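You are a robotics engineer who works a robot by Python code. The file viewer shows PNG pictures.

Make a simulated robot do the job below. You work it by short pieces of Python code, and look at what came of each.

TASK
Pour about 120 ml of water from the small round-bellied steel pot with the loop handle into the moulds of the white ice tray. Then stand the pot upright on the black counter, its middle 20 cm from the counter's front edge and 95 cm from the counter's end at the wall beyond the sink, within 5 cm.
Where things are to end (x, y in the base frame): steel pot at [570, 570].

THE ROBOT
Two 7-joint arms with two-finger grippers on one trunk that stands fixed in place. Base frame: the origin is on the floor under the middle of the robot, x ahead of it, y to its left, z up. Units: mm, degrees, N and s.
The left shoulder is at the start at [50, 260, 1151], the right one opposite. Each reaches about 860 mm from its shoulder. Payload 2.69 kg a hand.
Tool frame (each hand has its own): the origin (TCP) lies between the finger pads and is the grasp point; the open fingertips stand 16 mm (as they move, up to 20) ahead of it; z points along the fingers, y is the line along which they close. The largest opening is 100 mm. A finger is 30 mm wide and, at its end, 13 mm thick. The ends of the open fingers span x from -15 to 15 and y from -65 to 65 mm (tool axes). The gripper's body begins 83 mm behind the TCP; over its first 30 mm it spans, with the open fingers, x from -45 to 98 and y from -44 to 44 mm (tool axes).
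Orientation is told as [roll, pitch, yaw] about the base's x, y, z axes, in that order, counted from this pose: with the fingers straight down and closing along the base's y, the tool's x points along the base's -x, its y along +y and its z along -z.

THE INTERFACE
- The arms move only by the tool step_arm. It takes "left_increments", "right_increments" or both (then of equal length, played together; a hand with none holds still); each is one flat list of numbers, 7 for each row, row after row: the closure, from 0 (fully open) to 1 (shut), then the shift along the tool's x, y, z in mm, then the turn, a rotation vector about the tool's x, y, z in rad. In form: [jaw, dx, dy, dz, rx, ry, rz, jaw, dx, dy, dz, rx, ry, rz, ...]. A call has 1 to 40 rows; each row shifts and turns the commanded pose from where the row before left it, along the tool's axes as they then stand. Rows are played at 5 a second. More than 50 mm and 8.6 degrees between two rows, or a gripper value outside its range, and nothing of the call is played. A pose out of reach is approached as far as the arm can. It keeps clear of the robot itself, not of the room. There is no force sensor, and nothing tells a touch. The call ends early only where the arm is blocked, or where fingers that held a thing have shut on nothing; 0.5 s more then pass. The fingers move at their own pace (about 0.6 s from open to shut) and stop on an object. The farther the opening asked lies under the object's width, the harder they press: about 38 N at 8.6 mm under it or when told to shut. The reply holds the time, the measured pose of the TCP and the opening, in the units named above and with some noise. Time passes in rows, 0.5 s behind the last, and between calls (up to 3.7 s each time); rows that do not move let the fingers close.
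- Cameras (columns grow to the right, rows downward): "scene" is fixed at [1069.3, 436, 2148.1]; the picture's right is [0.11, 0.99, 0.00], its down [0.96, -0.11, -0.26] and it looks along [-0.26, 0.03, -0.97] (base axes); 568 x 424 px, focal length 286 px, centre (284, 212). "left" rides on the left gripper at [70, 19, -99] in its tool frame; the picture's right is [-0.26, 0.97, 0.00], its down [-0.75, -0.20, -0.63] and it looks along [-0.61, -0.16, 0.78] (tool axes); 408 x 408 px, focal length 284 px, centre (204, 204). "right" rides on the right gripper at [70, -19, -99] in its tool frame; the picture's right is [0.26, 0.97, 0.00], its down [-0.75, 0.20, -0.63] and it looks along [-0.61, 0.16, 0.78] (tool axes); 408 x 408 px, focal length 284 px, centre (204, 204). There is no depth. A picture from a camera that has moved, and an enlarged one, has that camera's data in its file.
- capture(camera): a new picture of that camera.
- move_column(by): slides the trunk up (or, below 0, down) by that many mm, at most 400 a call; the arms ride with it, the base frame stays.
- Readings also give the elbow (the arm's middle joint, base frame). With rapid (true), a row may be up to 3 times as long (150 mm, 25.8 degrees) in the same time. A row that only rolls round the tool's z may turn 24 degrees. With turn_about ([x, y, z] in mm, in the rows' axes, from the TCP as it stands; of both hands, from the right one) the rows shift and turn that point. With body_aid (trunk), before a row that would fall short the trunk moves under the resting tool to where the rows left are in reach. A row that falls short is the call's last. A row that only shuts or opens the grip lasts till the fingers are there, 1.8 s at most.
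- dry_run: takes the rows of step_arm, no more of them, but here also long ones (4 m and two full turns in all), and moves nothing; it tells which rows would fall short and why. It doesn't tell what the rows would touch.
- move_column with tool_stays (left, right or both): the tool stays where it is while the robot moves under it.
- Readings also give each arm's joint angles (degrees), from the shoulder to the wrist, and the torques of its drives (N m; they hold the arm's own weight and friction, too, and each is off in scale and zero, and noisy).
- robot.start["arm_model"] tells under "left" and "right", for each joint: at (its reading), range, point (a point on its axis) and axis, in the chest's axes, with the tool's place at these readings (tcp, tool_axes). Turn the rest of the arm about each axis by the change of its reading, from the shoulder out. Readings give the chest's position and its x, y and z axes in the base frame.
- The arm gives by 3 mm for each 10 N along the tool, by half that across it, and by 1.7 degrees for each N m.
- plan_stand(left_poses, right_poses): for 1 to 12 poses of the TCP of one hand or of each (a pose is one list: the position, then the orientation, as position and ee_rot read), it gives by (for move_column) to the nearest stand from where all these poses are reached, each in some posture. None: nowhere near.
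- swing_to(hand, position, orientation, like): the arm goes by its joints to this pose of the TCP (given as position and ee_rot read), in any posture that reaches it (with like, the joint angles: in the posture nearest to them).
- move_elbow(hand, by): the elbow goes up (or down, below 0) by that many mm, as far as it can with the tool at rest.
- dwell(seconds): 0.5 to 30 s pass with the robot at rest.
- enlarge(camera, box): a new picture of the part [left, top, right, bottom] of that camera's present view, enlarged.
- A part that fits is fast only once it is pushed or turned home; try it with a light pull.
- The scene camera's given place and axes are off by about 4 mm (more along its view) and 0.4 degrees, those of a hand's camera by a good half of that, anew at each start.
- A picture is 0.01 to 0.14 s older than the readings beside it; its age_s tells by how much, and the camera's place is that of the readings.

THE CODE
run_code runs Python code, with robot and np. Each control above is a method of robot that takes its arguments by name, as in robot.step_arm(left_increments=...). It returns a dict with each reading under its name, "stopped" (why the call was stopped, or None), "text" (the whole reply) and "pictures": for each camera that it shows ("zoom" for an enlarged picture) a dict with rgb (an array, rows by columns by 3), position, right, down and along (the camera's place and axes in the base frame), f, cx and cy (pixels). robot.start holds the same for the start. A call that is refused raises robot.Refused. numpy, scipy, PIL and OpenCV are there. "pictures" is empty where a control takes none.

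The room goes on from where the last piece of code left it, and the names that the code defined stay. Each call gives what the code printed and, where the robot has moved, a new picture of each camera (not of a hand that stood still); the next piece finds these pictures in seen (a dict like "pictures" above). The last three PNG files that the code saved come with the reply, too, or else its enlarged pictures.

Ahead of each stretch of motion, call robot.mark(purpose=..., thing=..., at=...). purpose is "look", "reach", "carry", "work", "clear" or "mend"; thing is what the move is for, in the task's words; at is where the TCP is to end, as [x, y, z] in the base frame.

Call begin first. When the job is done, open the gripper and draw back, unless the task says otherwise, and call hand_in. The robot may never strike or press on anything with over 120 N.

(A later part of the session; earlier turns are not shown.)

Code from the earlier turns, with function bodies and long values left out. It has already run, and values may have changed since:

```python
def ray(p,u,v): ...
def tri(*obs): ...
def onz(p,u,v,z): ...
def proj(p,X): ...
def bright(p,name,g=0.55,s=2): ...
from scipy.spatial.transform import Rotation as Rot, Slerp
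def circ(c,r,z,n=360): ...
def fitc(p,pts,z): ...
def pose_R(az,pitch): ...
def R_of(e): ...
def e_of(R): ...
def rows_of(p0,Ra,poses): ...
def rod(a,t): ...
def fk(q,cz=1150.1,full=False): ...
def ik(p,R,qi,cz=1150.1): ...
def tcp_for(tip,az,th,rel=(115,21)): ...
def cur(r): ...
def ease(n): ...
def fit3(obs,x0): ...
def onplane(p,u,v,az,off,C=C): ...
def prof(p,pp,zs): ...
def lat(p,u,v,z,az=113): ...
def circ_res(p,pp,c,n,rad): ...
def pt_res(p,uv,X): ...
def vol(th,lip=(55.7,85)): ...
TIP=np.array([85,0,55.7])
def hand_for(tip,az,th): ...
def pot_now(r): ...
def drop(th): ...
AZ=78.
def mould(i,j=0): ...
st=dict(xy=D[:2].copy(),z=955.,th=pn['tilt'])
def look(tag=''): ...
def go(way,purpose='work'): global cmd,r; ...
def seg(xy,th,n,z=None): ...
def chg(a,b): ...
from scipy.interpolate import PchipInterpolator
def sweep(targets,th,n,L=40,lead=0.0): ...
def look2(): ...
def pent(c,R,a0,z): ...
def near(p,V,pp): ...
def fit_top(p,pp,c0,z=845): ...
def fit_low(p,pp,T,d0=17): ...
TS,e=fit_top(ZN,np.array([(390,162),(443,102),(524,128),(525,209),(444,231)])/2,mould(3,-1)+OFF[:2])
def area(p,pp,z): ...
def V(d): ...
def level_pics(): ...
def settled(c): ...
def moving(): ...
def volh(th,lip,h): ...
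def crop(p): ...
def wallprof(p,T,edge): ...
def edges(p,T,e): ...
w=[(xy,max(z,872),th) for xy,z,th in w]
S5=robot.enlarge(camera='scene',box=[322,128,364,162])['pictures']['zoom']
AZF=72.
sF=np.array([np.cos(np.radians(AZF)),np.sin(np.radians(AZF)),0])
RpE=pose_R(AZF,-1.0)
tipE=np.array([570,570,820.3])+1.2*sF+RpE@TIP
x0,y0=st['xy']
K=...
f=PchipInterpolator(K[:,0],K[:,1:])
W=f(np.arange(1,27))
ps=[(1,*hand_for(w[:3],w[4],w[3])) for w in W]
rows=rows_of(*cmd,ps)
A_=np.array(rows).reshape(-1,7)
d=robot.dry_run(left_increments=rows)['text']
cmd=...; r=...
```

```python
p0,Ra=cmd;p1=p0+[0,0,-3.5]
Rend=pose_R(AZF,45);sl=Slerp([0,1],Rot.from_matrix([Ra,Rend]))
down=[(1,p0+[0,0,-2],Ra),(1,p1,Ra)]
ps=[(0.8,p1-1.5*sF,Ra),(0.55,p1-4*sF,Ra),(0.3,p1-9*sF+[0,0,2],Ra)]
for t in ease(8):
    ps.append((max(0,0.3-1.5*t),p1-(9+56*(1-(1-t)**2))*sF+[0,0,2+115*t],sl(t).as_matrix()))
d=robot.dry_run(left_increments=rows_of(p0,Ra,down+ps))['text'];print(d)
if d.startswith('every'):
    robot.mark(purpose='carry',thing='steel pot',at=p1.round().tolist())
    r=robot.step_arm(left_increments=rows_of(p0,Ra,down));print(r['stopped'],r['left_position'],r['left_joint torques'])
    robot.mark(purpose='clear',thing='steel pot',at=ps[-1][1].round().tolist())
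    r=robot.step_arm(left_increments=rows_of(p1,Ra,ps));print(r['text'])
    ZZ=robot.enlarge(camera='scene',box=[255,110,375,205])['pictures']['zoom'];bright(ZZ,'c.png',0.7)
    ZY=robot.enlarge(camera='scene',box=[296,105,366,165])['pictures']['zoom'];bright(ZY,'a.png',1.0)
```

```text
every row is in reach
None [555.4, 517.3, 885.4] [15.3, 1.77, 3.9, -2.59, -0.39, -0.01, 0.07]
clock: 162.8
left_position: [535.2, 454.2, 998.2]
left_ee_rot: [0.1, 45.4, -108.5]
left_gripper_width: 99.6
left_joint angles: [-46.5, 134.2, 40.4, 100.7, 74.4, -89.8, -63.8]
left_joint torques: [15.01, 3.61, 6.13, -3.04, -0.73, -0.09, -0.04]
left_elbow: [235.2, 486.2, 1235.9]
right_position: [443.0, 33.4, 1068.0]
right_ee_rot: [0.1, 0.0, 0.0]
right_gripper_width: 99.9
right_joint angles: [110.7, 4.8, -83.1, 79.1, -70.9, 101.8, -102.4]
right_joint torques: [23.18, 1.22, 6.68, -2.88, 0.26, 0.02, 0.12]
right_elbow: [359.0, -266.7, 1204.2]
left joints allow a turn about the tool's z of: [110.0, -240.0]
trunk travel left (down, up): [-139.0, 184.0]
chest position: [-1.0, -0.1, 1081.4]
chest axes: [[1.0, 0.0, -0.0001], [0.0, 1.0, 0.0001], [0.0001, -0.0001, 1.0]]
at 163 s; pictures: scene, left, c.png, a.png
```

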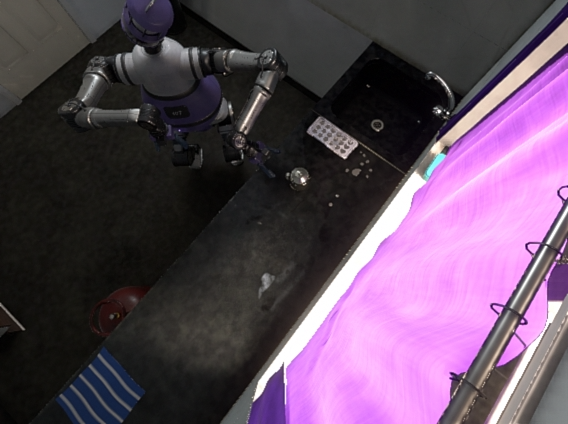

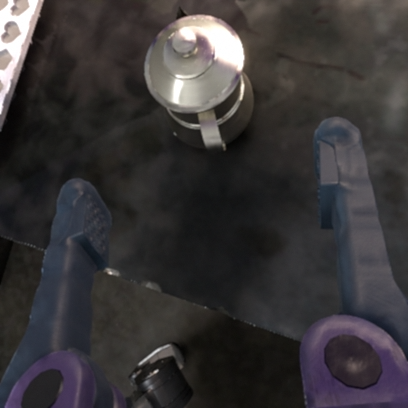

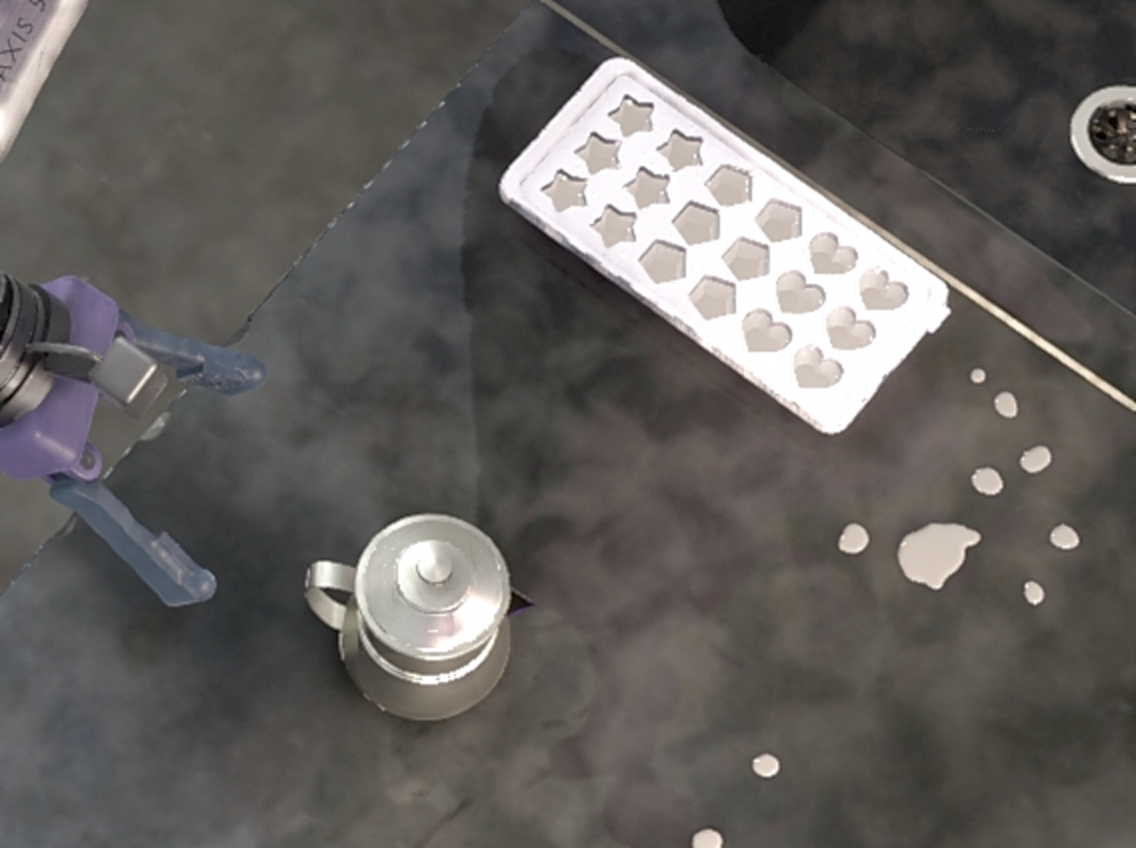

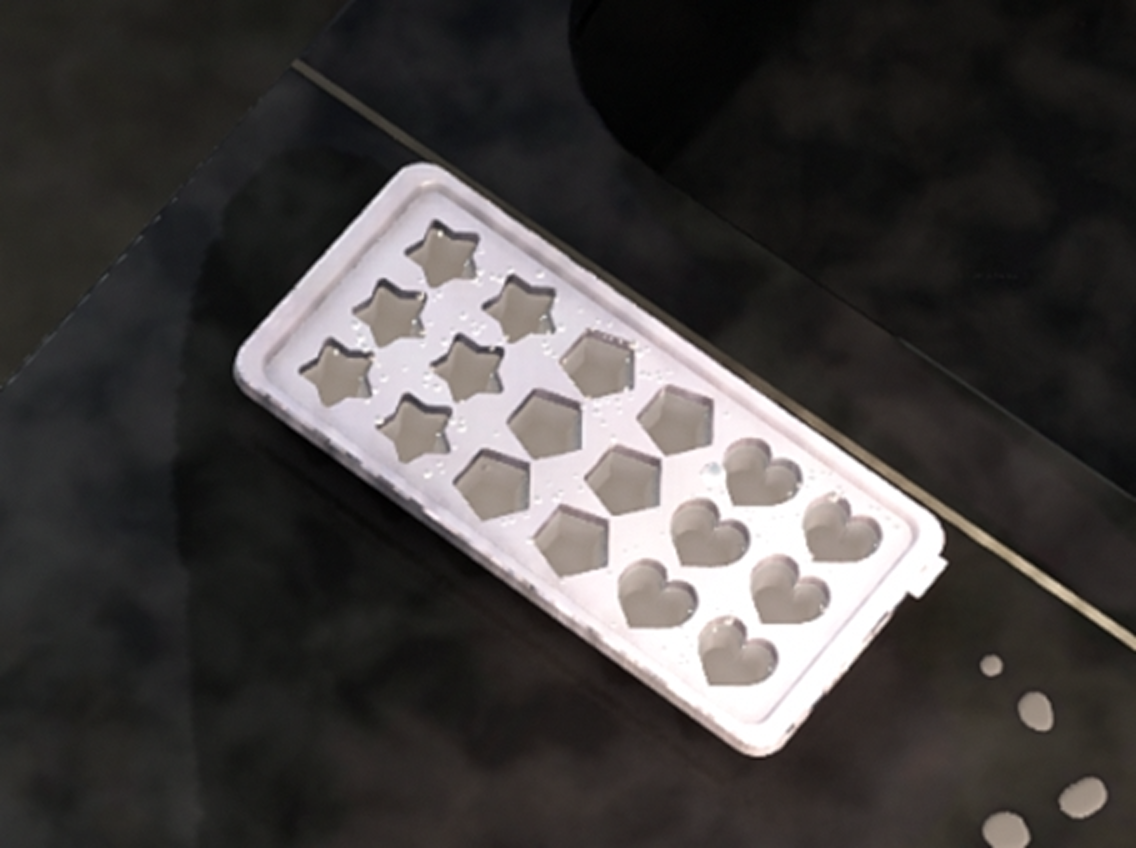

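```python
k,_=tri((ZZ,433/2,566/2),(seen['left'],184,39));print(k,_)
c=onz(ZZ,432/2,586/2,906);print(c)
def dl(c,a,b):
    a,b=np.array(a),np.array(b);u=(b-a)/np.linalg.norm(b-a);w=c[:2]-a;return abs(u[0]*w[1]-u[1]*w[0])
print('front',dl(c,[171.8,687.2],[489.1,377.7]),'wall end',dl(c,[-233.4,1091.4],[184.6,1502.4]))
```

```text
[570.9 566.8 937.3] [np.float64(3.7), np.float64(3.7)]
[572.4 565.8 906. ]
front 192.81602345552525 wall end 939.7354649904747
at 163 s; pictures: none, as the robot has not moved
```

Request:
hand_in()

```text
Handed in.
```

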